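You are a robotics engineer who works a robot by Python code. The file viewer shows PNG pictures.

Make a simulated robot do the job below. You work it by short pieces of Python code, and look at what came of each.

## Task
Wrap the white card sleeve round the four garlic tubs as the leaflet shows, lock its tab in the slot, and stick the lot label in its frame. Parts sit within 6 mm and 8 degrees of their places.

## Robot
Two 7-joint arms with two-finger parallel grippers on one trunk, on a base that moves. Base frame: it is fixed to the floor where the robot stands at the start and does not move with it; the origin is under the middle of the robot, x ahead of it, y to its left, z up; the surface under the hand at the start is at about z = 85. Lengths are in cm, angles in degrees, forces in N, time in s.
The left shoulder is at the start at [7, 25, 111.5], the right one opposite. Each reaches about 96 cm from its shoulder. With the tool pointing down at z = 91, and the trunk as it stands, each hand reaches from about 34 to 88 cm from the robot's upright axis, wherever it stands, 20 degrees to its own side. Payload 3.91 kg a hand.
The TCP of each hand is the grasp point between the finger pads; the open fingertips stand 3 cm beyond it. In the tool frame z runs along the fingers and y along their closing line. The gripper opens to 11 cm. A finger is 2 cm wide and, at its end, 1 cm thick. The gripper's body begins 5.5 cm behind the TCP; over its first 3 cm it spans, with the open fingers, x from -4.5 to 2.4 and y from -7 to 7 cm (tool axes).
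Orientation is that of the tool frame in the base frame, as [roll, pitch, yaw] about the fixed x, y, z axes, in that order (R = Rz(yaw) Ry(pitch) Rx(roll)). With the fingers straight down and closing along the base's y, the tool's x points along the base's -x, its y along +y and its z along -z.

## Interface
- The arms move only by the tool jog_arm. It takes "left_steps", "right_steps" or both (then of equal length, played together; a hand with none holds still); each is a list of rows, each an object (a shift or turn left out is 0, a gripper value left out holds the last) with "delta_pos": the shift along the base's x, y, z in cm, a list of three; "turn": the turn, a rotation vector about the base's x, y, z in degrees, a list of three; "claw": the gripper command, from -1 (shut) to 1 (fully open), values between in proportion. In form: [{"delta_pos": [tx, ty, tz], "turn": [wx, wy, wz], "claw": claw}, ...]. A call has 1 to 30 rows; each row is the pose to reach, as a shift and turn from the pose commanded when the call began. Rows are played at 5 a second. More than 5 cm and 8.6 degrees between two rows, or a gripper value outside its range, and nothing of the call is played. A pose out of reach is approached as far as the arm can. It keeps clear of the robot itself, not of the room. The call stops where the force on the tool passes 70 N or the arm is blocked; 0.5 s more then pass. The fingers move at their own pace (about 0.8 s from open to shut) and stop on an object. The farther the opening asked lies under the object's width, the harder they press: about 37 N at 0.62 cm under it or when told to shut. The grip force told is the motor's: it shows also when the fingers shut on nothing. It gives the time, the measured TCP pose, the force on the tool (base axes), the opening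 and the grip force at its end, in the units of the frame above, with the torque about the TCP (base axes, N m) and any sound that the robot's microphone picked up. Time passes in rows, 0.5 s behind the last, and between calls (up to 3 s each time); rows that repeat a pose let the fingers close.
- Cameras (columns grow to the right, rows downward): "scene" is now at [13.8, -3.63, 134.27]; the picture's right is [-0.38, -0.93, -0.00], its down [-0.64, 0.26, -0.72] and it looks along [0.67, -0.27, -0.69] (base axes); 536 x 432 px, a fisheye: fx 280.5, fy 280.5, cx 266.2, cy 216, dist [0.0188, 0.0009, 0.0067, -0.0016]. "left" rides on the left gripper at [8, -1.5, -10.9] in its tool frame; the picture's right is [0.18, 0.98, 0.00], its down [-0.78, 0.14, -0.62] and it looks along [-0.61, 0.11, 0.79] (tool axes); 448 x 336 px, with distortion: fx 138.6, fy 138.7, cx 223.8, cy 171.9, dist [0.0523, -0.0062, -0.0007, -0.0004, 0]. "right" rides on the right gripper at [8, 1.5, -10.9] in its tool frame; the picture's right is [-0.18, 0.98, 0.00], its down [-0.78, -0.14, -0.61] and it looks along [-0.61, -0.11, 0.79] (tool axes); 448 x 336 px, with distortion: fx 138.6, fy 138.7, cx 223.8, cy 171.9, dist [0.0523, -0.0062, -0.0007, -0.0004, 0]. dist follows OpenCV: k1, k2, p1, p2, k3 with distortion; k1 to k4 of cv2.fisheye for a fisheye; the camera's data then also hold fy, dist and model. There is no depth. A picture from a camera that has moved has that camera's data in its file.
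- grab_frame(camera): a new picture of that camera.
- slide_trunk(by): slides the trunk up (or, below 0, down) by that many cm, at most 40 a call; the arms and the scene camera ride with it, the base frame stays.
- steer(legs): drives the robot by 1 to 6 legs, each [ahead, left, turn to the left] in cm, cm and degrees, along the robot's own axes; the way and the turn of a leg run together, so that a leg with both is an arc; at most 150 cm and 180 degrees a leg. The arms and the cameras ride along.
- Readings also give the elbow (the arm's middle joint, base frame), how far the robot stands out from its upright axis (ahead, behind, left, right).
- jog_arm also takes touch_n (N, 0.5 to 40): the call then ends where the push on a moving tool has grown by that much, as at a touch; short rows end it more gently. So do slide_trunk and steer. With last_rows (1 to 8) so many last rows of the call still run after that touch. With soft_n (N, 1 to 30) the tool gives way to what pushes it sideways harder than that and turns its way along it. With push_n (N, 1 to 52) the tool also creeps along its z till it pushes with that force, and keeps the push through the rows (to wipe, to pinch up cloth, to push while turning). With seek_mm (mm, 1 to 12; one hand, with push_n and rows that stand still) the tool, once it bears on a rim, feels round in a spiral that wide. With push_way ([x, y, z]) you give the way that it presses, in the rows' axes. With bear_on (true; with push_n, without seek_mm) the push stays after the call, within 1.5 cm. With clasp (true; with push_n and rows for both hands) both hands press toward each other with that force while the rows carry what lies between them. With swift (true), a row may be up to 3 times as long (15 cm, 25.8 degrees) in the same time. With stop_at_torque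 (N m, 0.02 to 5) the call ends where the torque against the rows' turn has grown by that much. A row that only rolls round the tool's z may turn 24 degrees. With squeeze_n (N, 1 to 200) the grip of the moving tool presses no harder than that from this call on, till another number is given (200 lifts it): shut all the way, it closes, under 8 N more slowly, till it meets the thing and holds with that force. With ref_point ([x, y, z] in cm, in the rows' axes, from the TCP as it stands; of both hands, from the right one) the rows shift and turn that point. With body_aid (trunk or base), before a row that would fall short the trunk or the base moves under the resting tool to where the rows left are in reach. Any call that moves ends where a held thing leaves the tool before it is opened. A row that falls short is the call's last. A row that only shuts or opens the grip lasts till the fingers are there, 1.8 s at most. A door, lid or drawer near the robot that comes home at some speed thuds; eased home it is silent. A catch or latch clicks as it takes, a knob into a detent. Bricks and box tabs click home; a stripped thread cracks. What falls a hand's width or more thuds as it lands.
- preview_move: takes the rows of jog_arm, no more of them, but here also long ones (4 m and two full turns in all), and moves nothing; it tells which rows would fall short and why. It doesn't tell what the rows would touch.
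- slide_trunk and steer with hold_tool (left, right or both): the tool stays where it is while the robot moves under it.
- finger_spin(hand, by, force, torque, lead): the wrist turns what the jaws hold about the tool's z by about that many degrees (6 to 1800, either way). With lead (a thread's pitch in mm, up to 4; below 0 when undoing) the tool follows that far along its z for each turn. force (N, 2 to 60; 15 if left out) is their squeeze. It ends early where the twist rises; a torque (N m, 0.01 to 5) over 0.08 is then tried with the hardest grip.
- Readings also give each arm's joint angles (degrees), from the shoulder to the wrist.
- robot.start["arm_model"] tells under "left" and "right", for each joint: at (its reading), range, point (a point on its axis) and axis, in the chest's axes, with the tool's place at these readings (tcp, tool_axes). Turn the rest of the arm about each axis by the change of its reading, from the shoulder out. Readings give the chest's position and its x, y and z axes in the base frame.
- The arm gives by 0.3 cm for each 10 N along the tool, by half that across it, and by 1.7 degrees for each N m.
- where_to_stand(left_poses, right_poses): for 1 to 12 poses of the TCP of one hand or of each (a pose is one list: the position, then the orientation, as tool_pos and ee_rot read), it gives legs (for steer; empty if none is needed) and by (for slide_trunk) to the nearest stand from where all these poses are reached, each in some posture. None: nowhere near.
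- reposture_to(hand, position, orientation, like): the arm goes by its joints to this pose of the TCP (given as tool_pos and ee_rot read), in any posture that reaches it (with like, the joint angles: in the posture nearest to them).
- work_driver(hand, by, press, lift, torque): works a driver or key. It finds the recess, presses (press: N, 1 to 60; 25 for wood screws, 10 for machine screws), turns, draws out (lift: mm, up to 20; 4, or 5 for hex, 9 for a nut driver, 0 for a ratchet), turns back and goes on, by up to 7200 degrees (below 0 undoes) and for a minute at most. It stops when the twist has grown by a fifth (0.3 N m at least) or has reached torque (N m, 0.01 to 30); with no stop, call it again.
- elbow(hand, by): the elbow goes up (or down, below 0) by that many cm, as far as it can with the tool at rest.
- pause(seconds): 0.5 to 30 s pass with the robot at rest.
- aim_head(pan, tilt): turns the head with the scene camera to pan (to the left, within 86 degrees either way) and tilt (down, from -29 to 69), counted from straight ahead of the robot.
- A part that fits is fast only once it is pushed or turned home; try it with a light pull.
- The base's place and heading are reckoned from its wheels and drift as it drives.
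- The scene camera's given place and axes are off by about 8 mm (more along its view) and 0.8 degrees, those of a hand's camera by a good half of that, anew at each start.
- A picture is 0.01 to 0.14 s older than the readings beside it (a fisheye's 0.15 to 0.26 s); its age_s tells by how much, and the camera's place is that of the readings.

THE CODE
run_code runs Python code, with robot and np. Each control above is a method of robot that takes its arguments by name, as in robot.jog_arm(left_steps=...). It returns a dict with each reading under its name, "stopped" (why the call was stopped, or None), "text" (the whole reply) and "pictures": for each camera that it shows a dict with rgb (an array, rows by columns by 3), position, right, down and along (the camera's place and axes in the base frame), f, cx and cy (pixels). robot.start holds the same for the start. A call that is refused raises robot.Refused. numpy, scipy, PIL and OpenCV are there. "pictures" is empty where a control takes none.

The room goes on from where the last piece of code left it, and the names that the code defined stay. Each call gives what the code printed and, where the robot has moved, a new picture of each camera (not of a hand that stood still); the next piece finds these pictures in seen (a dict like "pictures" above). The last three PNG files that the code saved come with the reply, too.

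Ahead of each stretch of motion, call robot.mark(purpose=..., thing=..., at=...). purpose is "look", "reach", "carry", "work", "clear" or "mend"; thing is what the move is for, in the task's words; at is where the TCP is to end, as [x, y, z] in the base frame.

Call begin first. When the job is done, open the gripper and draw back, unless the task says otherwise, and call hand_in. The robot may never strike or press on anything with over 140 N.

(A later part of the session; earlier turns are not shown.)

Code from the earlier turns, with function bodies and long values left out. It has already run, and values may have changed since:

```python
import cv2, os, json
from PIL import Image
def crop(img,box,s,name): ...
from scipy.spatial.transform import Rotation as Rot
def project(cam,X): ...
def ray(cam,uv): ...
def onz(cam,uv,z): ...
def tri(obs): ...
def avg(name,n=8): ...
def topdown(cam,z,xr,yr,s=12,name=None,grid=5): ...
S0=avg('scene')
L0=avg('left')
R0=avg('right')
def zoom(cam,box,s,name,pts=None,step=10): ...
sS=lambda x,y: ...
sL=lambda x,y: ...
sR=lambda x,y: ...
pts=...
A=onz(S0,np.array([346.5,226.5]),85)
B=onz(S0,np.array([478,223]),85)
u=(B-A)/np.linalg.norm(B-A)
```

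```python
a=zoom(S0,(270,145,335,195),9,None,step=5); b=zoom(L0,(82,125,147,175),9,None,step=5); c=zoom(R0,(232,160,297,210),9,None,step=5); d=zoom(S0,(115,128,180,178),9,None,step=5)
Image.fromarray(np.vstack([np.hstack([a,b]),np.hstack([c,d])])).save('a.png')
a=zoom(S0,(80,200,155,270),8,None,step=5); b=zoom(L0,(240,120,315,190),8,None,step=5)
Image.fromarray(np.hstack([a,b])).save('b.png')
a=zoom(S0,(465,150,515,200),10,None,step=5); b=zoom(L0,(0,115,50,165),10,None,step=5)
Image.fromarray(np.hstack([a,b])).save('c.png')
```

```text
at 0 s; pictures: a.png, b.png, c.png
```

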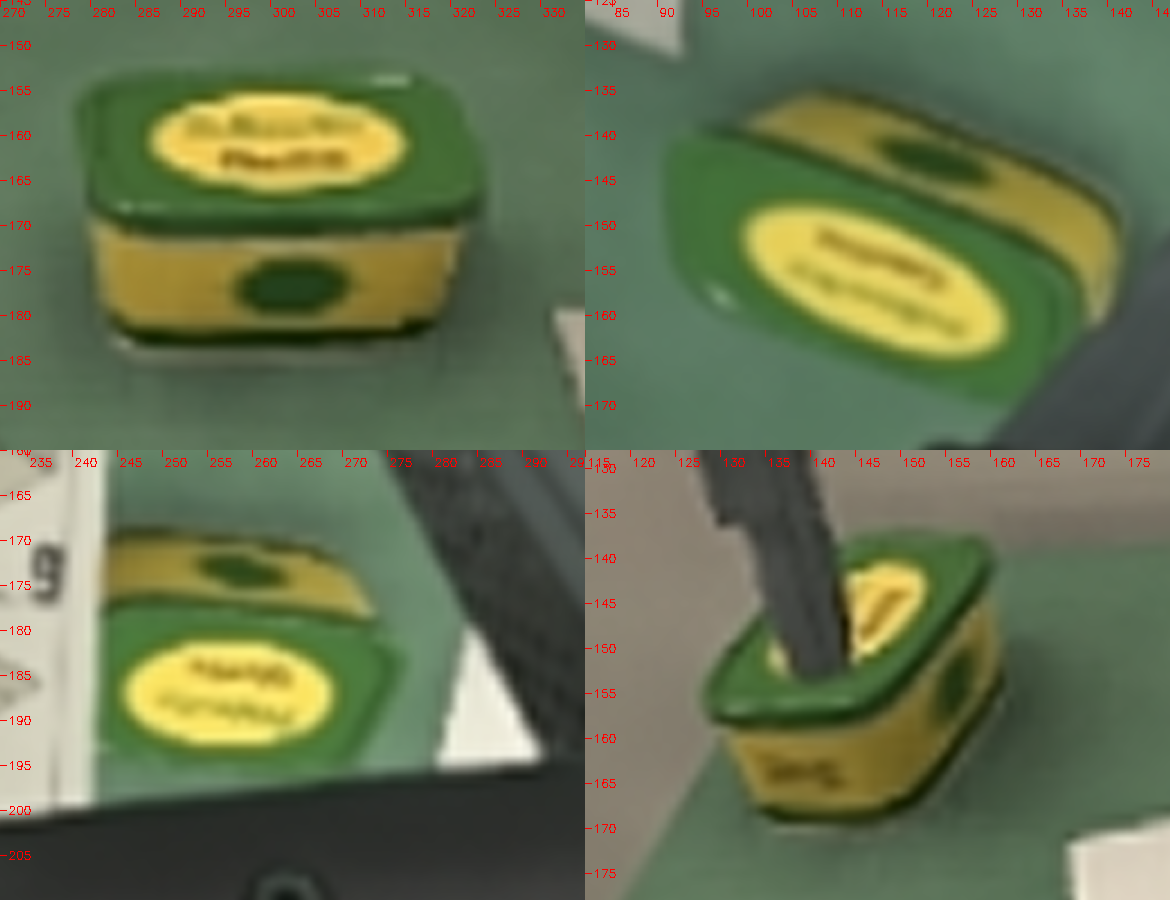

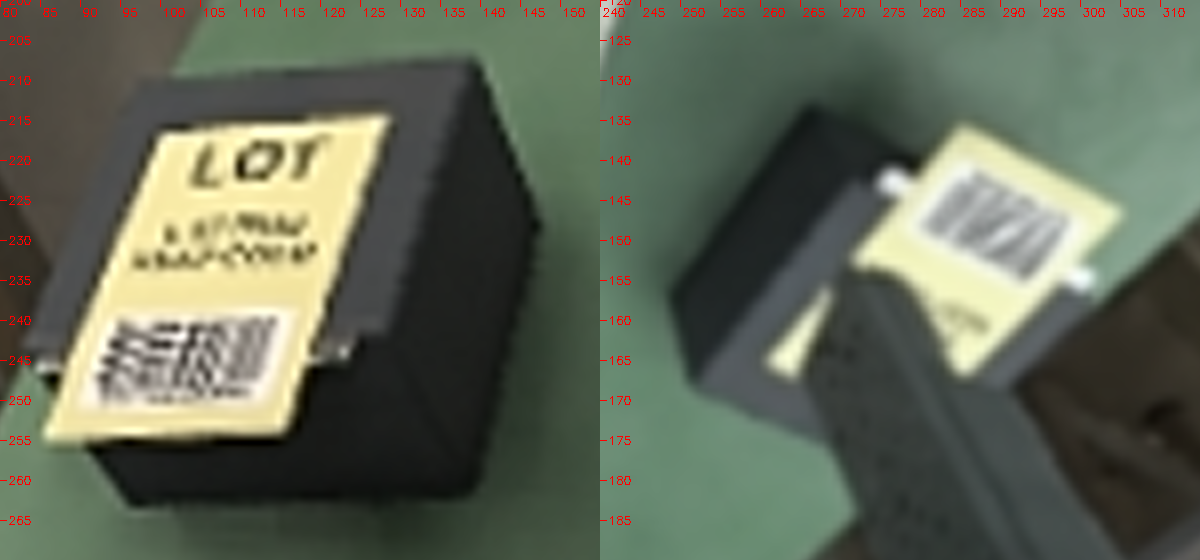

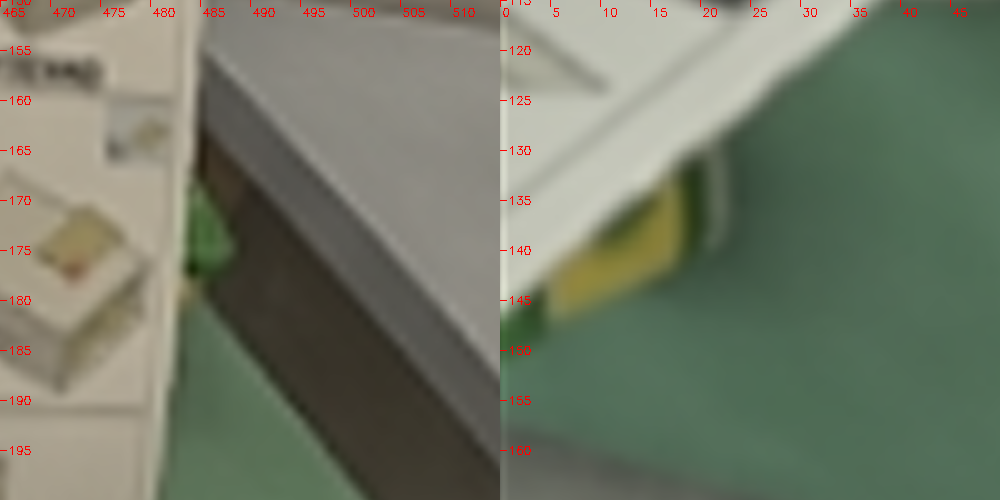

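```python
def blob(cam,box,fn):
    x0,y0,x1,y1=box; im=cam['rgb'][y0:y1,x0:x1].astype(float)
    m=fn(im).astype(np.uint8)
    n,l,st,ce=cv2.connectedComponentsWithStats(m)
    return [(st[i,4],ce[i]+[x0,y0]) for i in range(1,n) if st[i,4]>20]
o=[(S0,np.array([270+277/9,145+142/9])),(L0,np.array([82+(875-585)/9,125+280/9])),(R0,np.array([232+229/9,160+(693-450)/9]))]
print(tri(o))
lab={'FL':[(S0,np.array([80+45/8,200+438/8])),(L0,np.array([240+526/8,120+213/8]))],
'FR':[(S0,np.array([80+287/8,200+434/8])),(L0,np.array([240+361/8,120+123/8]))],
'BR':[(S0,np.array([80+390/8,200+114/8])),(L0,np.array([240+167/8,120+367/8]))],
'boxBRbot':[(S0,np.array([80+543/8,200+228/8])),(L0,np.array([240+68/8,120+295/8]))],
'boxFRbot':[(S0,np.array([80+476/8,200+494/8])),(L0,np.array([240+212/8,120+103/8]))],
'boxBRtop':[(S0,np.array([80+474/8,200+56/8])),(L0,np.array([240+92/8,120+386/8]))],
'barR':[(S0,np.array([80+345/8,200+348/8])),(L0,np.array([240+283/8,120+177/8]))],
'barL':[(S0,np.array([80+38/8,200+366/8])),(L0,np.array([240+492/8,120+283/8]))]}
for k,o in lab.items(): print(k,tri(o))
ims=[topdown(c,91.3,(62,84),(-46,-26),18,None,2) for c in (S0,L0,R0)]
Image.fromarray(np.hstack(ims)).save('a.png')
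ims=[topdown(c,91.3,(88,112),(-4,16),18,None,2) for c in (S0,R0)]
Image.fromarray(np.hstack(ims)).save('b.png')
print(onz(S0,np.array([488,175.]),91), onz(L0,np.array([22,137.]),85), onz(L0,np.array([4,148.]),91))
```

```text
(array([ 71.90765634, -37.45450366,  90.98524563]), [array([-1.,  2.]), array([-2.7,  1.4]), array([ 0.4, -0.5])])
FL (array([56.16907889, 19.5072781 , 93.56454856]), [array([0.8, 0.3]), array([0.6, 0.4])])
FR (array([54.05389608, 12.40687897, 93.42149192]), [array([0.9, 0.2]), array([0.6, 0.4])])
BR (array([64.25441058,  8.98451884, 94.30497719]), [array([0.4, 0.1]), array([0.3, 0.2])])
boxBRbot (array([65.77474414,  6.43351539, 87.26918708]), [array([0.1, 0. ]), array([0.1, 0. ])])
boxFRbot (array([56.44395712,  9.52506451, 86.83973192]), [array([-0.1, -0. ]), array([-0.1, -0. ])])
boxBRtop (array([65.49495442,  6.32216524, 94.52487014]), [array([0.4, 0.1]), array([0.3, 0.2])])
barR (array([56.31940832, 10.62214499, 93.55641262]), [array([1.1, 0.3]), array([0.7, 0.4])])
barL (array([59.12640586, 20.01692344, 93.36900712]), [array([0.8, 0.3]), array([0.6, 0.4])])
[ 45.40530834 -99.54566272  91.        ] [ 73.51849559 -66.48592114  85.        ] [ 74.02742288 -65.34534469  91.        ]
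at 0 s; pictures: a.png, b.png
```

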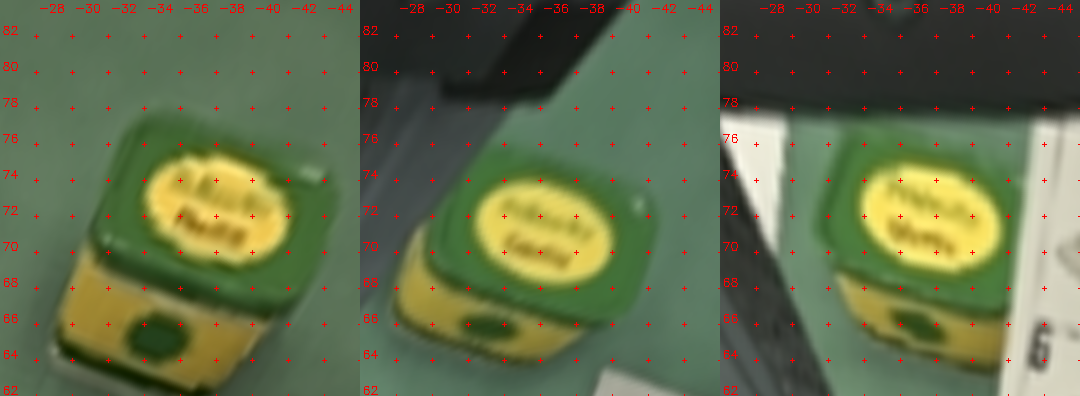

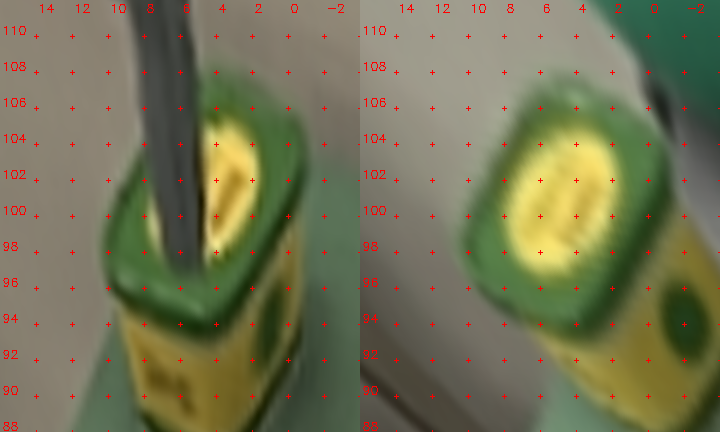

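```python
from scipy.optimize import least_squares
AM=robot.start['arm_model']
ST=dict(robot.start)
def Rz(a): return Rot.from_euler('z',a,degrees=True).as_matrix()
def Rx(a): return Rot.from_euler('x',a,degrees=True).as_matrix()
def Ry(a): return Rot.from_euler('y',a,degrees=True).as_matrix()
def eul(e): return Rot.from_euler('xyz',e,degrees=True).as_matrix()
def toeul(R): return Rot.from_matrix(R).as_euler('xyz',degrees=True)
def rv(R): return Rot.from_matrix(R).as_rotvec(degrees=True)
def fromrv(v): return Rot.from_rotvec(v,degrees=True).as_matrix()
def down(az): # fingers down, tool x (camera side) at azimuth az
    return Rz(az)@np.diag([1.,-1,-1])
def fk(h,q):
    m=AM[h]; R=np.eye(3); t=np.zeros(3); pts=[]
    for i in range(7):
        p=np.array(m['point'][i]); a=np.array(m['axis'][i]); a=a/np.linalg.norm(a)
        pts.append(R@p+t)
        Ri=fromrv(a*(q[i]-m['at'][i])); t=R@(p-Ri@p)+t; R=R@Ri
    U,_,Vt=np.linalg.svd(np.array(m['tool_axes']).T)
    return R@np.array(m['tcp'])+t, R@(U@Vt), np.array(pts)
def chest(base,dz=0): return np.array([base[0],base[1],111.41+dz])+Rz(base[2])@np.array([.49,-.39,0]), Rz(base[2])
def ik(h,p,R,base,dz,q0,w=0.002,elz=None):
    c,Rc=chest(base,dz); lo,hi=np.array(AM[h]['range']).T
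    def f(q):
        a,B,pts=fk(h,q); r=[*(Rc@a+c-p),*(rv(Rc@B@R.T)*.3),*((q-q0)*w)]
        if elz is not None: r.append(.1*((Rc@pts[3]+c)[2]-elz))
        return r
    s=least_squares(f,np.clip(q0,lo+1.1,hi-1.1),bounds=(lo+1,hi-1))
    a,B,pts=fk(h,s.x); return s.x,np.linalg.norm(s.fun[:6]),pts@Rc.T+c
TA=-21.1
def T2W(x,y): return (Rz(TA)@[x,y,0])[:2]
def W2T(p): return Rz(-TA)@np.array([p[0],p[1],p[2] if len(p)>2 else 0])
LF=np.array([[61.1+15*s,y,85+26.8*s] for s in np.linspace(0,1,16) for y in np.linspace(-19.3,-62.8,30)])@Rz(TA).T
def segd(P,a,b):
    t=np.clip((P-a)@(b-a)/((b-a)@(b-a)),0,1); return np.linalg.norm(P-a-t[:,None]*(b-a),axis=1).min()
np.set_printoptions(precision=2,suppress=True,linewidth=160)
qL=np.array(ST['left_joint angles']);qR=np.array(ST['right_joint angles'])
for bx,by,hd,dz in [(14,15,-21,0),(14,15,-21,10),(14,15,-21,18),(12,12,-30,10)]:
    b=[*T2W(bx,by),hd]; print('stand',np.array(b),dz)
    for h,p,az,q in [('left',[101,4.7,92.3],-21,qL),('right',[72,-37.4,92.3],69,qR),('left',[59.4,-5.7,92.6],-94,qL),('right',[58.5,-18.7,92.6],86,qR)]:
        q2=q.copy(); q2[6]=-30
        s,e,pts=ik(h,np.array(p),down(az),b,dz,q2)
        print(h,s,round(e,2),'elbow',pts[3],'leaf',round(segd(LF,pts[3],pts[5]),1))
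print(robot.where_to_stand(left_poses=[[101,4.7,92.3,*toeul(down(-21))],[59.4,-5.7,92.6,*toeul(down(-94))]],right_poses=[[72,-37.4,92.3,*toeul(down(69))],[58.5,-18.7,92.6,*toeul(down(86))]]))
```

```text
stand [ 18.46   8.95 -21.  ] 0
left [ 86.51  24.45 -82.11  50.05 -96.59  93.1   25.22] 0.0 elbow [ 73.99  30.01 109.53] leaf 62.3
right [ 94.15  39.27 -97.01  85.01 -86.19  85.99 -44.61] 0.0 elbow [ 37.55 -50.82 113.75] leaf 4.4
left [ 81.48  21.51 -81.31 117.45 -94.32  98.63  22.02] 0.0 elbow [ 73.67  28.07 106.2 ] leaf 38.9
right [ 94.54  37.12 -95.22 119.26 -87.83  86.   -25.12] 0.0 elbow [ 38.78 -49.97 114.1 ] leaf 17.2
stand [ 18.46   8.95 -21.  ] 10
left [ 79.27  23.13 -83.56  47.14 -98.74  85.12  23.83] 0.0 elbow [ 73.48  29.28 114.75] leaf 62.3
right [ 86.32  38.1  -99.85  82.95 -91.21  77.7  -44.8 ] 0.0 elbow [ 38.21 -50.38 119.22] leaf 4.9
left [  71.16   22.08  -86.4   115.46 -107.1    94.28   19.2 ] 0.0 elbow [ 72.2   29.01 109.43] leaf 38.9
right [  84.81   36.24 -100.22  117.21  -99.7    80.11  -24.85] 0.0 elbow [ 39.21 -49.62 118.29] leaf 18.1
stand [ 18.46   8.95 -21.  ] 18
left [ 73.96  19.78 -85.06  39.99 -99.39  78.34  20.54] 0.0 elbow [ 72.62  27.21 119.1 ] leaf 62.3
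right [  79.92   35.81 -101.79   78.4   -94.53   71.19  -45.85] 0.0 elbow [ 39.06 -49.31 123.38] leaf 5.6
left [  64.06   22.06  -90.45  110.99 -115.9    89.26   16.22] 0.0 elbow [ 70.5   29.63 112.95] leaf 38.9
right [  77.3    34.73 -103.73  112.66 -108.04   75.08  -25.47] 0.0 elbow [ 39.33 -48.75 121.73] leaf 19.2
stand [ 15.52   6.88 -30.  ] 10
left [ 77.72  38.54 -81.75  53.38 -98.07  84.94  23.52] 0.0 elbow [ 73.35  29.12 114.85] leaf 62.3
right [ 85.57  18.5  -98.88  66.82 -89.62  78.96 -50.42] 0.0 elbow [ 36.93 -47.07 118.37] leaf 5.8
left [  69.49   37.48  -83.86  122.12 -106.99   93.17   19.31] 0.0 elbow [ 72.28  29.02 110.14] leaf 38.9
right [ 84.86  19.75 -99.21 104.4  -97.29  80.57 -30.4 ] 0.0 elbow [ 36.26 -47.66 117.91] leaf 19.6
{'stopped': None, 'text': 'legs: [[30.0, 0.0, 0.0], [0.0, 0.0, -15.0]]\nby: 0.0', 'legs': [[30.0, 0.0, 0.0], [0.0, 0.0, -15.0]], 'by': 0.0, 'pictures': {}}
at 0 s; pictures: scene
```

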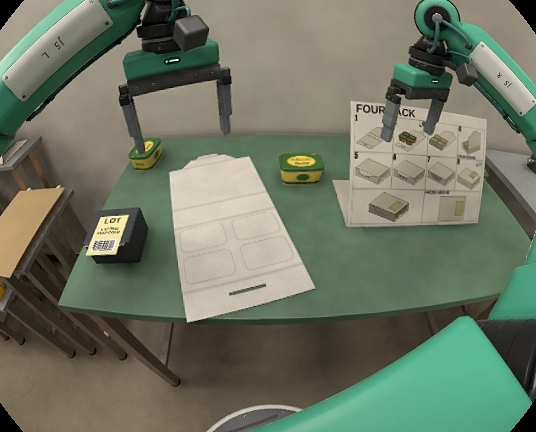

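```python
from scipy.spatial.transform import Slerp, RotationSpline
from scipy.interpolate import PchipInterpolator, CubicSpline
from scipy.ndimage import gaussian_filter1d
LOG=[]
def upd(r,show=True):
    for k,v in r.items():
        if k not in('pictures',): ST[k]=v
    LOG.append({k:v for k,v in r.items() if k!='pictures'})
    if show: print(r['text'])
    return r
def brief(r,hs=('left','right')):
    s='t=%s stop=%s'%(r.get('clock'),r.get('stopped'))
    for h in hs:
        s+='\n %s p=%s e=%s F=%s M=%s open=%s grip=%s q=%s elb=%s'%(h,*[np.array(r[h+'_'+k]) for k in('tool_pos','ee_rot','force','moment','opening','gripper_force','joint angles','elbow')])
    known=('clock','left_','right_','trunk travel','robot x','stands out','chest','head pan')
    ex=[l for l in r['text'].split('\n') if not l.startswith(known)]
    print(s, ex)
def pose(h): return np.array(ST[h+'_tool_pos'],float),eul(ST[h+'_ee_rot'])
def leg_to(x,y,hd):
    bx,by,bh=ST['robot x, y, heading']; th=hd-bh
    d=Rz(-bh-th/2)@[x-bx,y-by,0]; s=np.sinc(np.radians(th)/2/np.pi)
    return [float(d[0]/s),float(d[1]/s),float(th)]
CLAW={'left':1.,'right':1.}
def dense(h,wps,v=4.4,w=7.8,sm=1.0,start=None):
    """waypoints (p,R,claw); returns dense path, length in rows; corners rounded over about sm rows"""
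    p0,R0_=start if start else pose(h)
    W=[(p0,R0_,CLAW[h])]
    for x in wps:
        W.append((np.array(x[0],float) if x[0] is not None else W[-1][0], x[1] if x[1] is not None else W[-1][1], x[2] if len(x)>2 and x[2] is not None else W[-1][2]))
    Ps=[];Qs=[];Cs=[];K=20
    for a,b in zip(W[:-1],W[1:]):
        dv=rv(b[1]@a[1].T); n=max(np.linalg.norm(b[0]-a[0])/v,np.linalg.norm(dv)/w,abs(b[2]-a[2])/0.5,.05)
        for s in np.arange(0,1,1/np.ceil(n*K)):
            Ps.append(a[0]+s*(b[0]-a[0]));Qs.append(fromrv(dv*s)@a[1]);Cs.append(a[2]+s*(b[2]-a[2]))
    Ps.append(W[-1][0]);Qs.append(W[-1][1]);Cs.append(W[-1][2])
    Ps=np.array(Ps);Qs=np.array(Qs);Cs=np.array(Cs)
    m=int(sm*K)
    if m>1:
        def bx(A):
            A=np.concatenate([np.repeat(A[:1],2*m,0),A,np.repeat(A[-1:],2*m,0)]); c=np.cumsum(np.concatenate([A[:1]*0,A]),0)
            return (c[2*m+1:]-c[:-2*m-1])/(2*m+1)
        Ps=bx(Ps);Qs=bx(Qs);Cs=bx(Cs)
    return Ps,Qs,Cs,(len(Ps)-1)/K
def samp(D,n):
    Ps,Qs,Cs,_=D; idx=np.round(np.arange(1,n+1)/n*(len(Ps)-1)).astype(int); out=[]
    for i in idx:
        U,_,Vt=np.linalg.svd(Qs[i]); out.append((Ps[i],U@Vt,float(np.clip(Cs[i],-1,1))))
    return out
def rows(seq,base):
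    return [{'delta_pos':[float(x) for x in p-base[0]],'turn':[float(x) for x in rv(R@base[1].T)],'claw':c} for p,R,c in seq]
CMD={}
def play(seqs,base=None,prev=False,**kw):
    hs=list(seqs); n=len(seqs[hs[0]]); base={h:(base or {}).get(h) or pose(h) for h in hs}
    if prev:
        idx=np.unique(np.linspace(0,n-1,min(n,30)).round().astype(int))
        r=robot.preview_move(**{h+'_steps':rows([seqs[h][i] for i in idx],base[h]) for h in hs}); print('preview',n,r['text']); return r
    nc=int(np.ceil(n/30)); cuts=np.linspace(0,n,nc+1).round().astype(int)
    for a,b in zip(cuts[:-1],cuts[1:]):
        r=robot.jog_arm(**{h+'_steps':rows(seqs[h][a:b],base[h]) for h in hs},**kw); upd(r,False)
        for h in hs:
            base[h]=seqs[h][b-1][:2]; CLAW[h]=seqs[h][b-1][2]; CMD[h]=base[h]
        if r['stopped']:
            for h in hs: CMD[h]=pose(h)
            break
    brief(r,hs); return r
def go(left=None,right=None,v=4.4,w=7.8,sm=1.0,hold=0,cmd=False,prev=False,**kw):
    W={h:x for h,x in(('left',left),('right',right)) if x}
    base={h:(CMD[h] if cmd and h in CMD else pose(h)) for h in W}
    D={h:dense(h,x,v,w,sm,base[h]) for h,x in W.items()}
    n=int(np.ceil(max(d[3] for d in D.values())))
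    seqs={h:samp(d,n) for h,d in D.items()}
    for h in seqs: seqs[h]+= [seqs[h][-1]]*hold
    return play(seqs,base,prev,**kw)
def claw_for(wd): return float(np.clip(wd/11*2-1,-1,1))
b=[*T2W(14,8),-21]
for p,az in [([101,4.7,92.3],-21),([101,4.7,102],-21),([72,-37.4,92.3],-111),([72,-37.4,102],-111),([59.4,-5.7,92.6],-94),([58.5,-18.7,92.6],-94)]:
    q2=qL.copy();q2[6]=0
    s,e,pts=ik('left',np.array(p),down(az),b,0,q2); print(s,round(e,2),pts[3])
robot.mark(purpose='reach',thing='far left garlic tub',at=[101,4.7,92.3])
r=upd(robot.steer(legs=[leg_to(*b)]))
r=upd(robot.aim_head(pan=6,tilt=48),False)
S1=avg('scene'); print(S1['position'])
```

```text
[ 86.87  29.24 -82.77  48.31 -95.87  92.64  18.77] 0.0 [ 71.31  26.82 109.8 ]
[ 94.45  27.86 -81.98  45.61 -94.31 100.18  17.65] 0.0 [ 71.29  25.91 114.61]
[ 88.3  -13.78 -87.05  44.6  -93.44  91.37 -31.7 ] 0.0 [ 63.17  -1.42 110.54]
[ 95.99 -14.99 -83.05  41.66 -90.06  98.09 -32.99] 0.0 [ 62.44  -1.98 115.8 ]
[ 81.23  32.52 -80.56 123.46 -93.41  98.08  17.11] 0.0 [ 70.74  29.21 106.52]
[ 83.65  13.68 -83.33 105.74 -94.36  96.72  18.45] 0.0 [ 70.7   16.04 107.43]
clock: 1.9
left_tool_pos: [60.88, -20.92, 118.59]
left_ee_rot: [180.0, -0.2, 158.6]
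left_force: [0.0, 0.1, 0.2]
left_moment: [-0.01, 0.01, -0.01]
left_opening: 11.02
left_gripper_force: 0.0
left_joint angles: [105.0, 7.4, -68.3, 87.7, -74.9, 113.5, -93.7]
left_elbow: [68.76, 12.3, 122.49]
right_tool_pos: [41.94, -55.26, 114.95]
right_ee_rot: [180.0, -0.1, 158.5]
right_force: [0.0, -0.5, -0.3]
right_moment: [-0.02, 0.03, 0.01]
right_opening: 10.99
right_gripper_force: 0.1
right_joint angles: [121.1, 75.2, -89.9, 109.4, -71.4, 115.4, -141.7]
right_elbow: [9.35, -62.75, 117.81]
trunk travel left (down, up): [-55.0, 39.0]
robot x, y, heading: [16.22, 2.35, -21.8]
stands out: [54.7, 29.0, 35.5, 70.6]
chest position: [16.67, 1.99, 111.44]
chest axes: [[0.9306, -0.366, -0.0042], [0.366, 0.9306, 0.0018], [0.0033, -0.0032, 1.0]]
head pan, tilt: [-22.1, 43.7]
[ 29.52  -2.16 133.64]
at 3 s; pictures: scene, right, left
```

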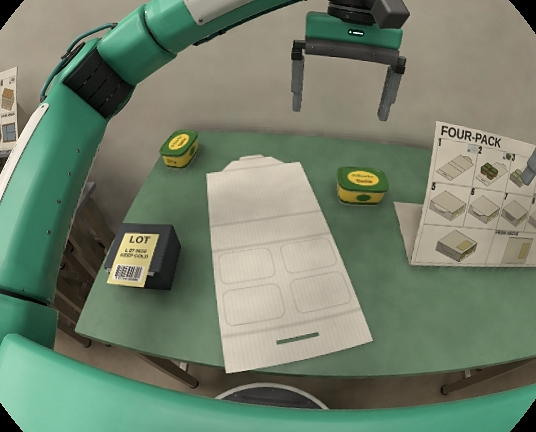

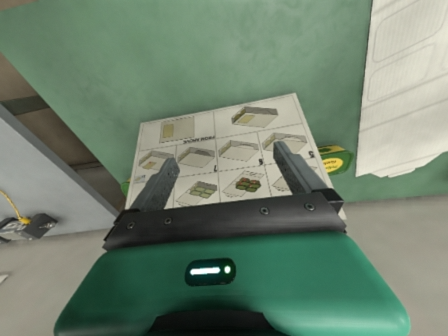

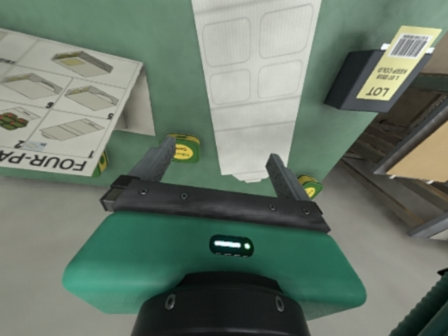

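```python
L1=avg('left');R1=avg('right')
a=topdown(S1,85.3,(34,110),(-45,25),9,None,5); b=topdown(L1,85.3,(34,110),(-45,25),9,None,5)
Image.fromarray(np.hstack([a,b])).save('a.png')
zoom(S1,(425,118,536,270),7,'b.png',step=0)
a=zoom(S1,(150,120,310,200),7,None); b=zoom(L1,(170,120,330,205),7,None)
Image.fromarray(np.vstack([a,b])).save('c.png')
```

```text
at 3 s; pictures: a.png, b.png, c.png
```

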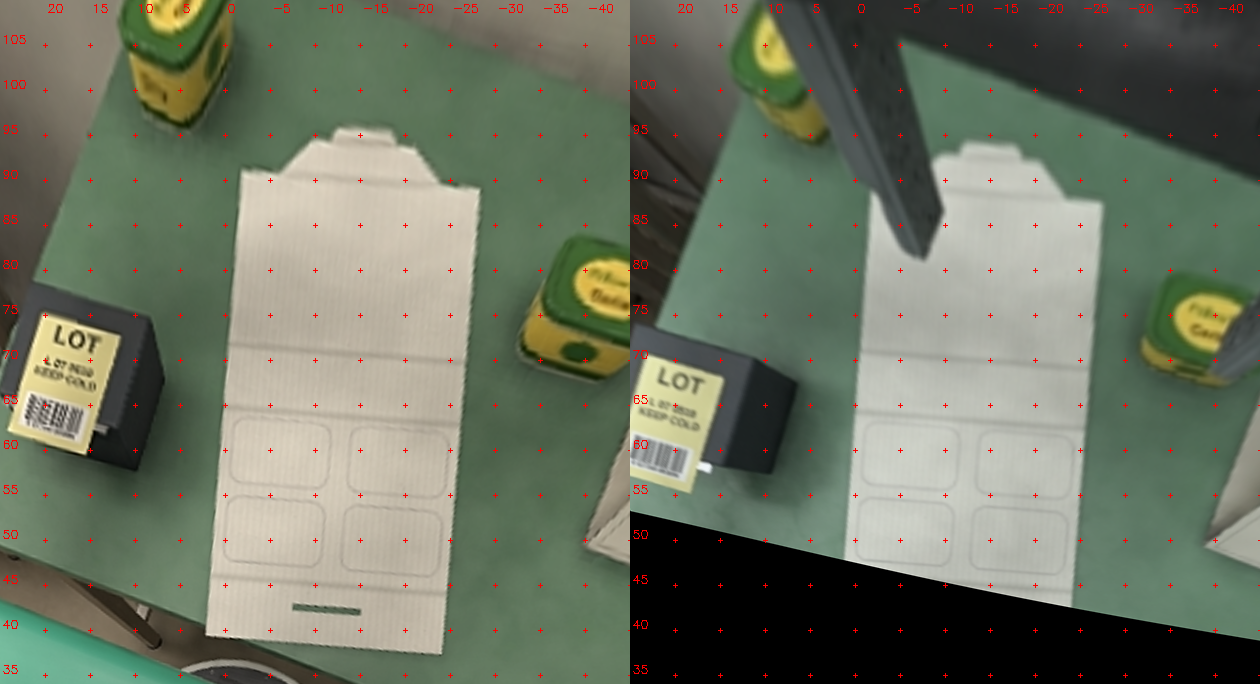

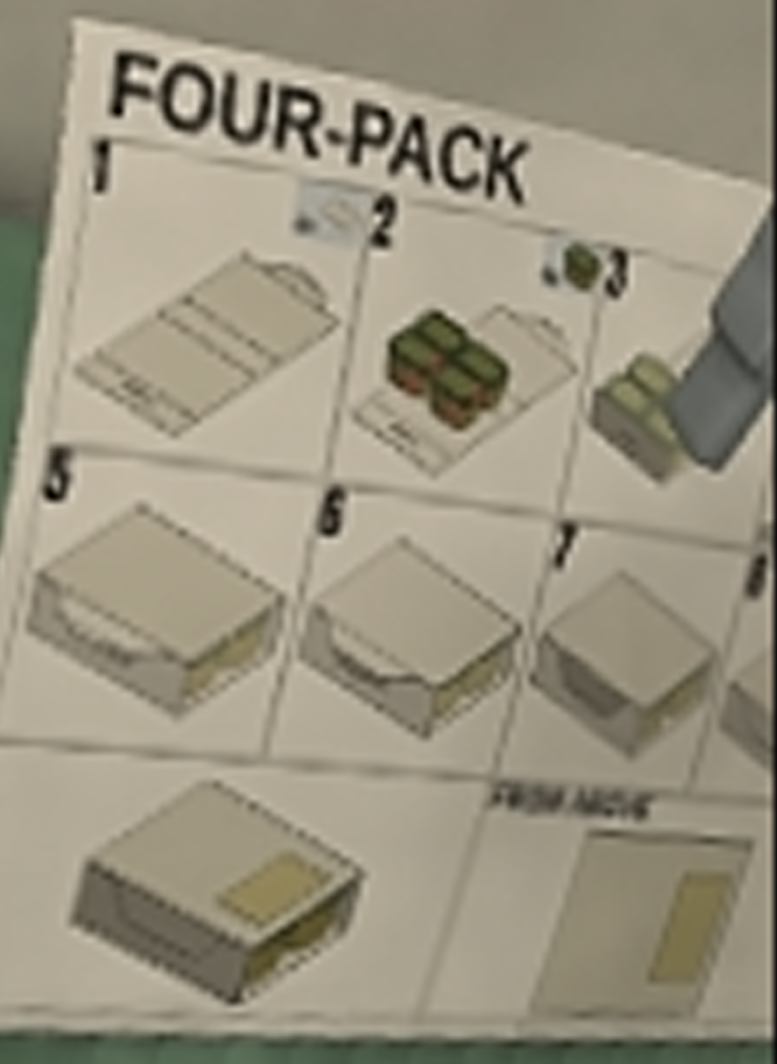

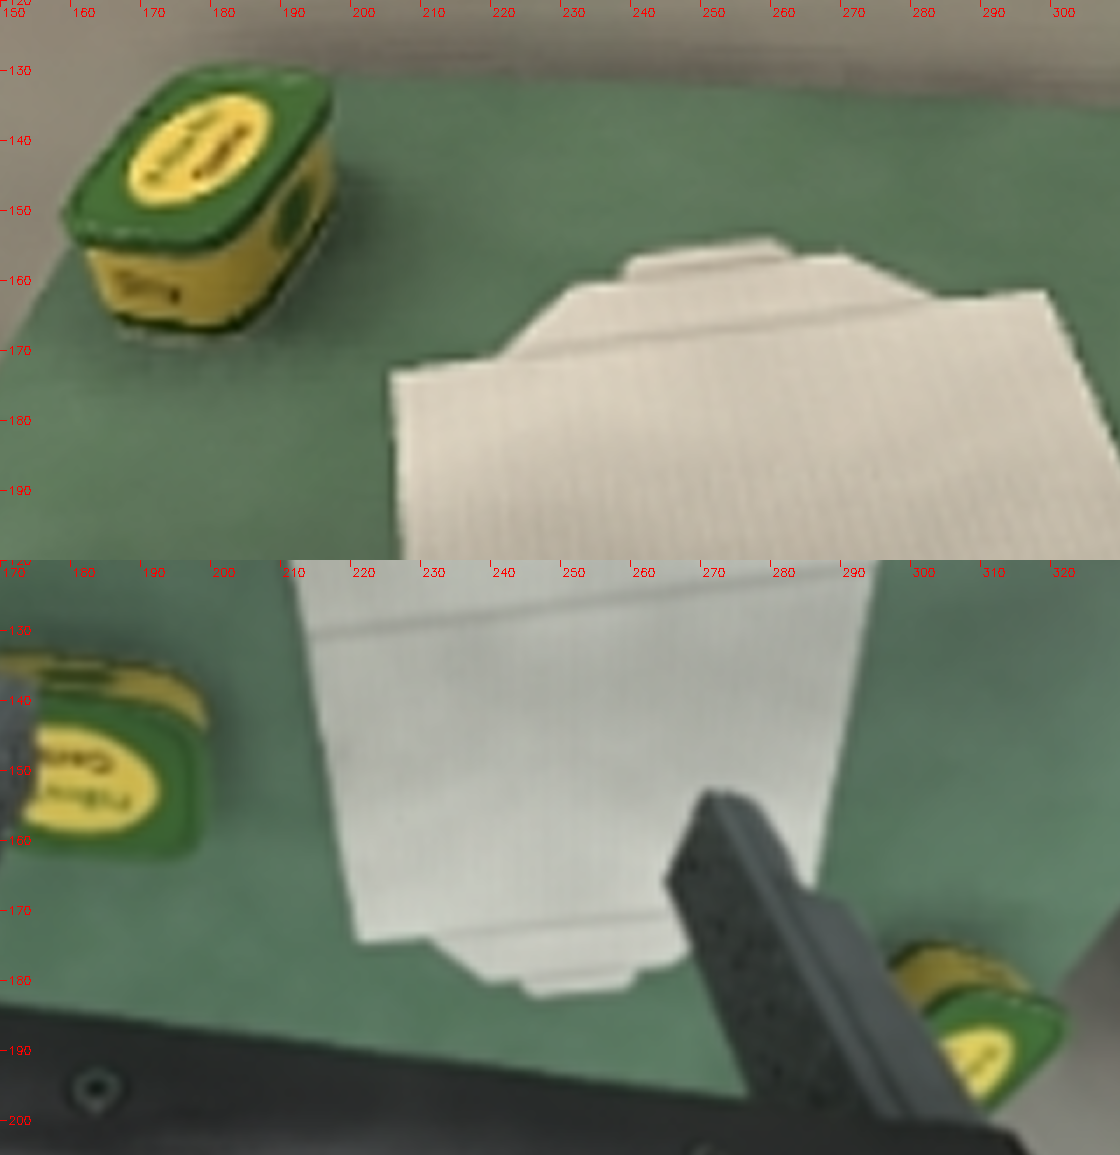

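```python
oB=[(S1,np.array([150+200/7,120+149/7]))]
print(onz(S1,oB[0][1],91.2))
wp=[([80,-9,112],down(249),1),([100.2,4.8,101],down(339),1)]
go(left=wp,prev=True)
robot.mark(purpose='reach',thing='far left garlic tub',at=[100.2,4.8,92.3])
r=go(left=wp)
L2=avg('left');S2=avg('scene')
zoom(L2,(0,0,448,336),2.5,'a.png',step=20)
topdown(L2,91.2,(88,112),(-8,18),30,'b.png',2)
```

```text
[100.84   4.38  91.2 ]
preview 26 left hand would fall short: row 26 (row 26: joint 7 at its end (1 is at the shoulder); short by 0.2 cm and 166.0 degrees; another posture of the arm reaches the last pose; with body_aid the robot looks for a place from which the rows are in reach)
t=9.4 stop=None
 left p=[100.13   4.96 101.31] e=[-179.8    0.2  -20.9] F=[-0.1  0.4  0. ] M=[ 0.    0.   -0.01] open=11.02 grip=0.1 q=[ 105.3   30.7 -108.8   52.5  -73.2   89.6   20. ] elb=[ 70.56  28.07 120.1 ] ["left joints allow a turn about the tool's z of: [190.0, -150.0]"]
at 9 s; pictures: scene, left, a.png, b.png
```

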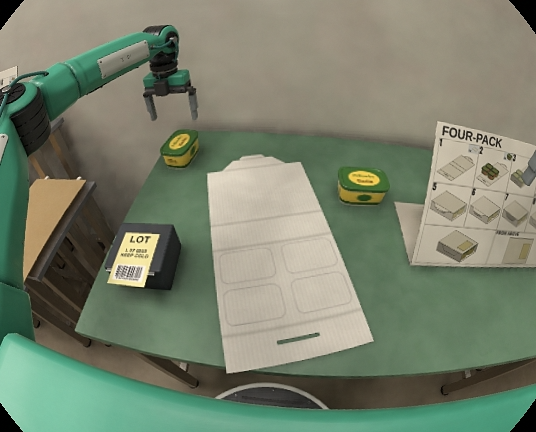

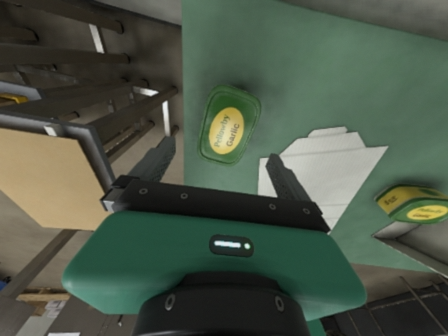

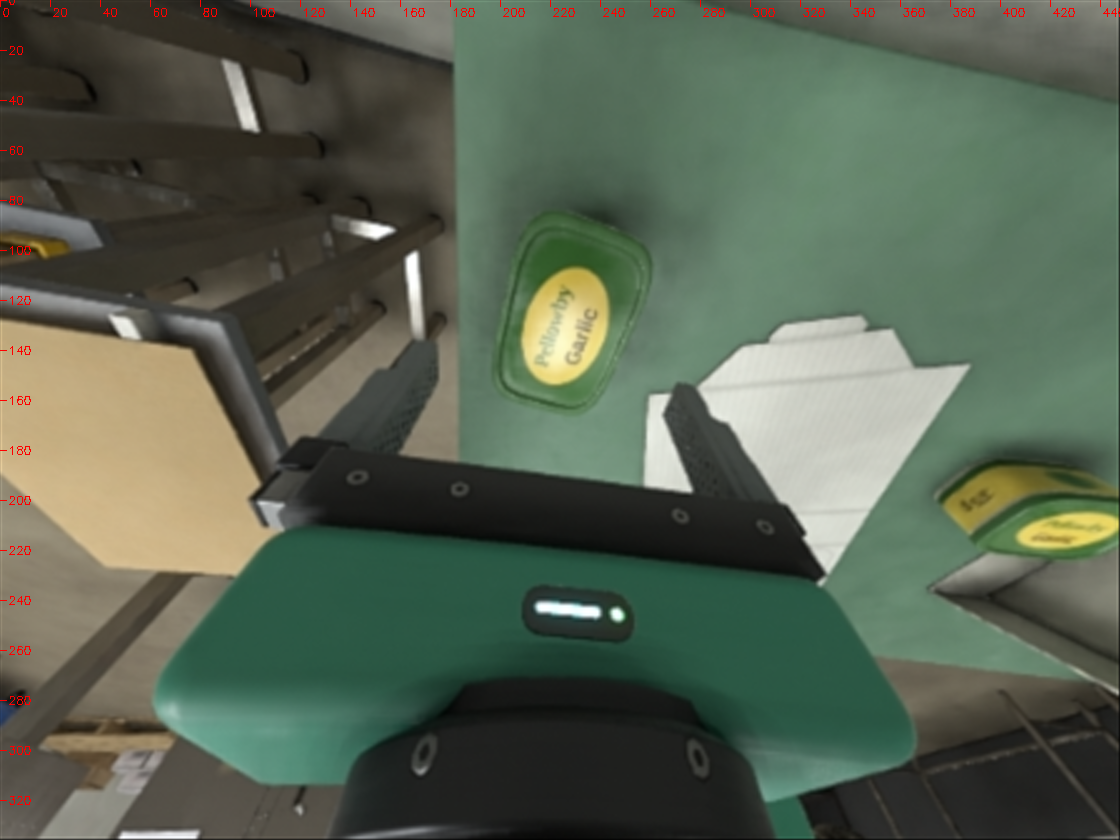

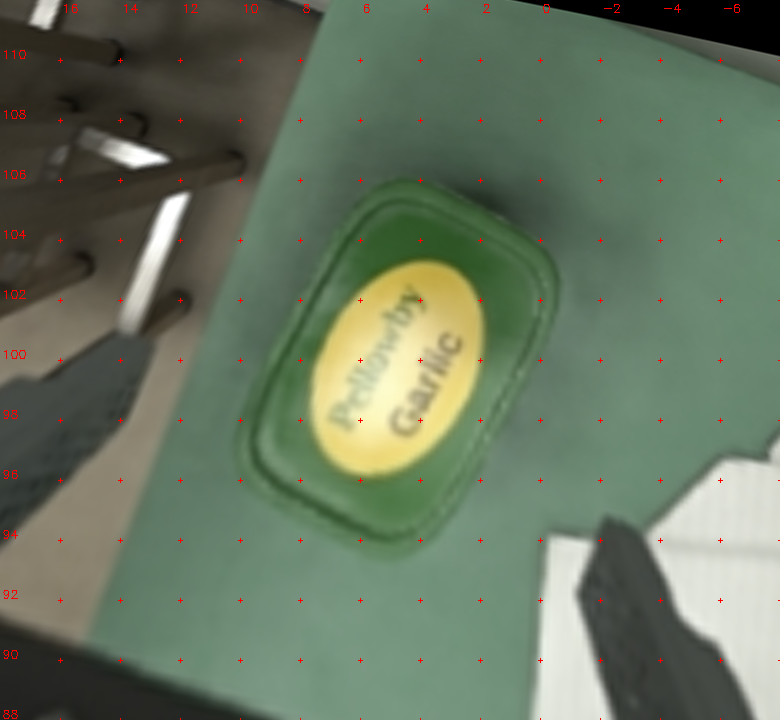

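```python
from scipy.ndimage import map_coordinates
def corr(cam,c):
    A=np.stack([cam['right'],cam['down'],cam['along']],1); U,_,Vt=np.linalg.svd(A); A=U@Vt
    B=A@fromrv(c[3:6]); d=dict(cam); d['position']=cam['position']+A@c[:3]; d['right'],d['down'],d['along']=B.T; return d
CAL={'scene':np.zeros(6),'left':np.zeros(6),'right':np.zeros(6)}
G=dict(W=26.,Lb=18.4,H1=6.6,H2=6.7,Lt=18.6,Lf=3.5,Ltab=1.5,Wf0=17.,Wf1=11.5,Wt=7.,us=3.3,Ws=7.5,hs=.8,ou=4.45,ov=6.45,oa=3.7,ob=5.4,z=85.3,ea=3.85,eb=2.6,zt=91.2)
def segs(G):
    h=G['Lb']/2;w=G['W']/2;u0=-h-G['H1'];u3=h+G['H2'];u4=u3+G['Lt'];u5=u4+G['Lf'];u6=u5+G['Ltab']
    S=[]  # (a,b,type); edge: card lies to the left of a->b
    poly=[(u0,w),(u0,-w),(u4,-w),(u4,-G['Wf0']/2),(u5,-G['Wf1']/2),(u5,-G['Wt']/2),(u6,-G['Wt']/2),(u6,G['Wt']/2),(u5,G['Wt']/2),(u5,G['Wf1']/2),(u4,G['Wf0']/2),(u4,w)]
    for i in range(len(poly)): S.append((poly[i],poly[(i+1)%len(poly)],'e'))
    for u,ww in((-h,w),(h,w),(u3,w),(u4,G['Wf0']/2),(u5,G['Wt']/2)): S.append(((u,-ww+.5),(u,ww-.5),'l'))
    for su in(-1,1):
        for sv in(-1,1):
            cu,cv=su*G['ou'],sv*G['ov']
            for s in(-1,1):
                S.append(((cu+s*G['oa'],cv-3),(cu+s*G['oa'],cv+3),'l')); S.append(((cu-1.6,cv+s*G['ob']),(cu+1.6,cv+s*G['ob']),'l'))
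    us=-h-G['us'];a=G['hs']/2;b=G['Ws']/2
    sl=[(us-a,-b),(us-a,b),(us+a,b),(us+a,-b)]
    for i in range(4): S.append((sl[i],sl[(i+1)%4],'e'))
    return S
def s2w(sp,uv,z):
    uv=np.asarray(uv,float); c,s=np.cos(np.radians(sp[2])),np.sin(np.radians(sp[2]))
    return np.stack([sp[0]+c*uv[...,0]-s*uv[...,1],sp[1]+s*uv[...,0]+c*uv[...,1],np.zeros(uv.shape[:-1])+z],-1)
def w2s(sp,X): return (np.asarray(X,float)-[sp[0],sp[1],0])@Rz(sp[2])
def prof(im,p,n,ts):
    q=p[None]+ts[:,None]*n[None]
    return np.stack([map_coordinates(im[...,c],[q[:,1],q[:,0]],order=1,mode='nearest') for c in range(3)],1)
def find_sleeve(cam,sp,rng=3.,skip=()):
    im=cam['rgb'].astype(float); H,Wd=im.shape[:2]; out=[]; ts=np.arange(-rng-2,rng+2.01,.25)
    for i,(a,b,t) in enumerate(segs(G)):
        if i in skip: continue
        a=np.array(a);b=np.array(b);Ln=np.linalg.norm(b-a);d=(b-a)/Ln;nn=np.array([-d[1],d[0]])
        N=int(np.clip(Ln/.8,1,24))
        for s in (np.arange(N)+.5)/N:
            m=a+(b-a)*(.1+.8*s); p=project(cam,s2w(sp,m,G['z'])); p2=project(cam,s2w(sp,m+d*.1,G['z'])); p3=project(cam,s2w(sp,m+nn*.1,G['z']))
            if not(6<p[0]<Wd-7 and 6<p[1]<H-7): continue
            tt=(p2-p)/np.linalg.norm(p2-p); n=np.array([-tt[1],tt[0]]); n*=np.sign(n@(p3-p)); sc=n@(p3-p)*10
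            if sc<1.8: continue
            pr=(prof(im,p,n,ts)+prof(im,p+tt,n,ts)+prof(im,p-tt,n,ts))/3; g=pr[:,0]
            if t=='e':
                dg=gaussian_filter1d(g,2,order=1); k=np.argmax(dg[8:-8])+8
                ins=pr[min(k+8,len(ts)-1)];o=pr[k-7]
                if dg[k]<5 or ins.min()<120 or np.ptp(ins)>50 or o[1]-o[0]<8 or k in(8,len(ts)-9): continue
            else:
                if pr.min()<110: continue
                dg=gaussian_filter1d(g,3,order=2); k=np.argmax(dg[8:-8])+8
                if dg[k]<.08 or k in(8,len(ts)-9): continue
            off=ts[k]+.25*.5*(dg[k-1]-dg[k+1])/(dg[k-1]-2*dg[k]+dg[k+1])
            out.append((i,*(p+off*n),sc))
    return np.array(out)
def find_oval(cam,c,z=None,rad=5.2):
    z=z or G['zt']; s=12; xs=np.arange(-rad,rad,1/s); X,Y=np.meshgrid(xs+c[0],xs+c[1],indexing='ij')
    uv=project(cam,np.stack([X,Y,X*0+z],-1)).astype(np.float32)
    im=cv2.remap(cam['rgb'],uv[...,0],uv[...,1],cv2.INTER_LINEAR).astype(float)
    r=im[...,0]; m=((r>(np.percentile(r,85)+60)/2)&(im[...,0]-im[...,2]>25)|(r>225)).astype(np.uint8)
    cs,_=cv2.findContours(m,cv2.RETR_EXTERNAL,cv2.CHAIN_APPROX_NONE); k=min([q for q in cs if len(q)>60],key=lambda q:np.linalg.norm(q[:,0].mean(0)-rad*s))
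    hull=cv2.convexHull(k); mm=np.zeros_like(m); cv2.fillConvexPoly(mm,hull,1)
    k=cv2.findContours(mm,cv2.RETR_EXTERNAL,cv2.CHAIN_APPROX_NONE)[0][0][:,0]
    XY=np.stack([xs[k[:,1]]+c[0],xs[k[:,0]]+c[1]],1)
    (cx,cy),(d1,d2),an=cv2.fitEllipse((XY*100).astype(np.float32))
    az=an if d1>d2 else an+90; az=(az+90)%180-90
    P3=np.c_[XY,np.full(len(XY),z)]
    return np.array([cx/100,cy/100,az,max(d1,d2)/200,min(d1,d2)/200]),project(cam,P3[::max(1,len(P3)//30)])
VIEWS=[('scene',S0,0),('left',L0,0),('right',R0,0),('scene',S1,1),('left',L1,1),('right',R1,1),('left',L2,1)]
SP={0:np.array([54.6,-11.9,-4.1]),1:np.array([54.3,-11.6,-4.1])}
def sl_res(cam,sp,G,ob):
    S=segs(G); A=np.array([s[0] for s in S])[ob[:,0].astype(int)];B=np.array([s[1] for s in S])[ob[:,0].astype(int)]
    q=w2s(sp,onz(cam,ob[:,1:3],G['z']))[:,:2]; d=(B-A)/np.linalg.norm(B-A,axis=1,keepdims=True)
    return (d[:,0]*(q-A)[:,1]-d[:,1]*(q-A)[:,0])*ob[:,3]
for n,c,k in VIEWS:
    ob=find_sleeve(c,SP[k],4); print(n,k,len(ob),np.median(abs(sl_res(c,SP[k],G,ob))))
for c,p in((S0,(72,-37)),(L0,(71,-37)),(R0,(72,-37)),(S1,(72,-37)),(S1,(100.5,4.5)),(L2,(100,4.7)),(R0,(101,4.7))): print(find_oval(c,p)[0])
```

```text
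scene 0 238 213.57642244570837
left 0 213 1.4637905373753646
right 0 215 0.6504378499269236
scene 1 259 264.4338458673724
left 1 192 1.114292502146803
right 1 108 2.6514444648273106
left 1 81 1.6425115987735837
[ 72.55 -38.13  73.58   4.06   2.89]
[ 71.17 -36.24  72.54   3.9    2.73]
[ 72.01 -37.66  71.07   4.07   2.8 ]
[ 72.04 -38.25  72.59   4.02   2.76]
[100.97   4.43 -25.49   4.18   2.74]
[ 99.67   4.78 -28.31   3.79   2.6 ]
[101.02   4.93 -21.22   4.27   3.01]
at 9 s; pictures: none, as the robot has not moved
```

```python
def ray(cam,uv):
    K=np.array([[cam['f'],0,cam['cx']],[0,cam['fy'],cam['cy']],[0,0,1]])
    p=np.ascontiguousarray(np.asarray(uv,float).reshape(-1,1,2)).copy()
    if cam['model']=='fisheye': q=cv2.fisheye.undistortPoints(p,K,np.array(cam['dist'],float))
    else: q=cv2.undistortPointsIter(p,K,np.array(cam['dist'],float),None,None,(cv2.TERM_CRITERIA_COUNT|cv2.TERM_CRITERIA_EPS,30,1e-9))
    q=q.reshape(-1,2)
    d=q[:,:1]*cam['right']+q[:,1:]*cam['down']+cam['along']
    d/=np.linalg.norm(d,axis=1,keepdims=True)
    return d[0] if np.ndim(uv)==1 else d
TUB={('A',0):np.array([72,-37.5,72.]),('A',1):np.array([71.7,-37.5,72.]),('B',1):np.array([100,4.7,-28.])}
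OV=[(0,'A'),(1,'A'),(2,'A'),(3,'A'),(3,'B'),(6,'B')]
def ov_res(cam,t,G,px,z=None):
    q=w2s(t,onz(cam,px,z or G['zt']))[:,:2]; r=np.hypot(q[:,0]/G['ea'],q[:,1]/G['eb'])
    dist=np.linalg.norm(cam['position']-[t[0],t[1],G['zt']])
    return (r-1)*3*cam['f']/dist
def bundle(iters=3,gk=None,rng0=4,useov=True):
    gk=list(G) if gk is None else gk; ck=list(CAL); sk=list(SP); tk=list(TUB); nv=len(VIEWS)
    VJ=np.zeros((nv,6))
    for it in range(iters):
        obs=[find_sleeve(corr(c,CAL[n]),SP[k],rng0 if it==0 else 2) if k in SP else np.zeros((0,4)) for n,c,k in VIEWS]
        ovs=[find_oval(corr(VIEWS[i][1],CAL[VIEWS[i][0]]),TUB[(t,VIEWS[i][2])])[1] for i,t in OV]
        x0=np.r_[[G[k] for k in gk],np.concatenate([CAL[k] for k in ck]),np.concatenate([SP[k] for k in sk]),np.concatenate([TUB[k] for k in tk]),VJ.ravel()]
        def un(x):
            g=dict(G);g.update(zip(gk,x[:len(gk)]));i=len(gk)
            ca={k:x[i+6*j:i+6*j+6] for j,k in enumerate(ck)};i+=6*len(ck)
            sp={k:x[i+3*j:i+3*j+3] for j,k in enumerate(sk)};i+=3*len(sk)
            tb={k:x[i+3*j:i+3*j+3] for j,k in enumerate(tk)};i+=3*len(tk)
            return g,ca,sp,tb,x[i:].reshape(nv,6)
        def f(x,parts=False):
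            g,ca,sp,tb,vj=un(x); cams=[corr(c,ca[n]+vj[i]) for i,(n,c,k) in enumerate(VIEWS)]; R=[]
            for (n,c,k),cam,ob in zip(VIEWS,cams,obs):
                if len(ob): e=sl_res(cam,sp[k],g,ob); R.append(e if parts else e/np.sqrt(1+abs(e)/.5)/.8)
            for (i,t),px in zip(OV,ovs):
                e=ov_res(cams[i],tb[(t,VIEWS[i][2])],g,px); R.append(e if parts else e/np.sqrt(1+abs(e)/.5)/.8)
            if parts: return R
            for k in ck: R.append(ca[k]/(np.array([.5,.5,.7,.5,.5,.5]) if k=='scene' else np.array([.28,.28,.35,.28,.28,.28])))
            R.append((vj/np.array([.06,.06,.06,.1,.1,.1])).ravel()); R.append([(g['z']-ZP[0])/ZP[1]])
            R.append((x[:len(gk)]-x0[:len(gk)])*.2)
            return np.concatenate(R)
        s=least_squares(f,x0,max_nfev=12); g,ca,sp,tb,VJ=un(s.x); G.update(g);CAL.update(ca);SP.update(sp);TUB.update(tb)
    print('rms',np.array([np.sqrt(np.mean(r**2)) for r in f(s.x,True)]))
    print({k:round(float(v),2) for k,v in G.items()});print(CAL);print(SP);print(TUB);print(VJ)
ZP=[85.25,.4]
import time;t=time.time();bundle();print(time.time()-t)
```

```text
rms [0.31 0.28 0.3  0.15 0.13 0.22 0.12 0.24 0.15 0.22 0.14 0.22 0.26]
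{'W': 26.06, 'Lb': 18.51, 'H1': 6.59, 'H2': 6.82, 'Lt': 18.87, 'Lf': 4.0, 'Ltab': 1.47, 'Wf0': 17.99, 'Wf1': 11.08, 'Wt': 6.85, 'us': 2.69, 'Ws': 7.54, 'hs': 0.74, 'ou': 3.89, 'ov': 6.48, 'oa': 3.56, 'ob': 5.38, 'z': 85.06, 'ea': 4.0, 'eb': 2.74, 'zt': 90.79}
{'scene': array([-0.14,  0.24,  0.61, -0.45, -0.09, -0.3 ]), 'left': array([ 0.1 ,  0.21, -0.58,  0.11, -0.14, -0.1 ]), 'right': array([ 0.14, -0.26,  0.04,  0.27,  0.07, -0.53])}
{0: array([ 54.07, -11.78,  -3.99]), 1: array([ 54.03, -11.92,  -4.21])}
{('A', 0): array([ 71.69, -37.26,  72.94]), ('A', 1): array([ 71.6 , -37.49,  73.41]), ('B', 1): array([ 99.51,   4.75, -27.91])}
[[ 0.01  0.01 -0.01 -0.01 -0.   -0.01]
 [-0.02  0.   -0.   -0.   -0.06  0.02]
 [ 0.02  0.01  0.01 -0.01  0.03 -0.01]
 [-0.01 -0.    0.02 -0.   -0.   -0.  ]
 [ 0.01  0.01 -0.01  0.    0.05 -0.03]
 [-0.01 -0.02 -0.    0.05 -0.02 -0.05]
 [ 0.01 -0.   -0.01  0.01 -0.01 -0.01]]
20.559441089630127
at 9 s; pictures: none, as the robot has not moved
```

```python
def sview(cam,sp,z,ur,vr,s=20,model=True,grid=0,gain=None):
    us=np.arange(ur[1],ur[0],-1/s);vs=np.arange(vr[1],vr[0],-1/s);U,V=np.meshgrid(us,vs,indexing='ij')
    uv=project(cam,s2w(sp,np.stack([U,V],-1),z)).astype(np.float32)
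    im=cv2.remap(cam['rgb'],uv[...,0],uv[...,1],cv2.INTER_CUBIC)
    if gain: im=np.clip((im.astype(float)-gain[0])*gain[1],0,255).astype(np.uint8)
    f=lambda p:(int(round((vr[1]-p[1])*s*8)),int(round((ur[1]-p[0])*s*8)))
    if model:
        for a,b,t in segs(G): cv2.line(im,f(a),f(b),(255,0,0),1,cv2.LINE_AA,3)
    if grid:
        for u in np.arange(np.ceil(ur[0]/grid)*grid,ur[1],grid):
            cv2.putText(im,'%g'%u,(1,int((ur[1]-u)*s)+3),0,.36,(255,0,255),1)
            for v in np.arange(np.ceil(vr[0]/grid)*grid,vr[1],grid): cv2.drawMarker(im,(int(round((vr[1]-v)*s)),int(round((ur[1]-u)*s))),(255,0,255),0,3,1)
        for v in np.arange(np.ceil(vr[0]/grid)*grid,vr[1],grid): cv2.putText(im,'%g'%v,(int((vr[1]-v)*s)-6,10),0,.36,(255,0,255),1)
    return im
C=lambda n,c:corr(c,CAL[n])
a=sview(C('scene',S1),SP[1],G['z'],(-18,18),(-15,15),20,gain=(100,2));b=sview(C('left',L1),SP[1],G['z'],(-18,18),(-15,15),20,gain=(100,2))
Image.fromarray(np.hstack([a,b])).save('a.png')
a=sview(C('scene',S1),SP[1],G['z'],(30,44),(-15,15),30);b=sview(C('left',L2),SP[1],G['z'],(30,44),(-15,15),30)
Image.fromarray(np.vstack([a,b])).save('b.png')
```

```text
at 9 s; pictures: a.png, b.png
```

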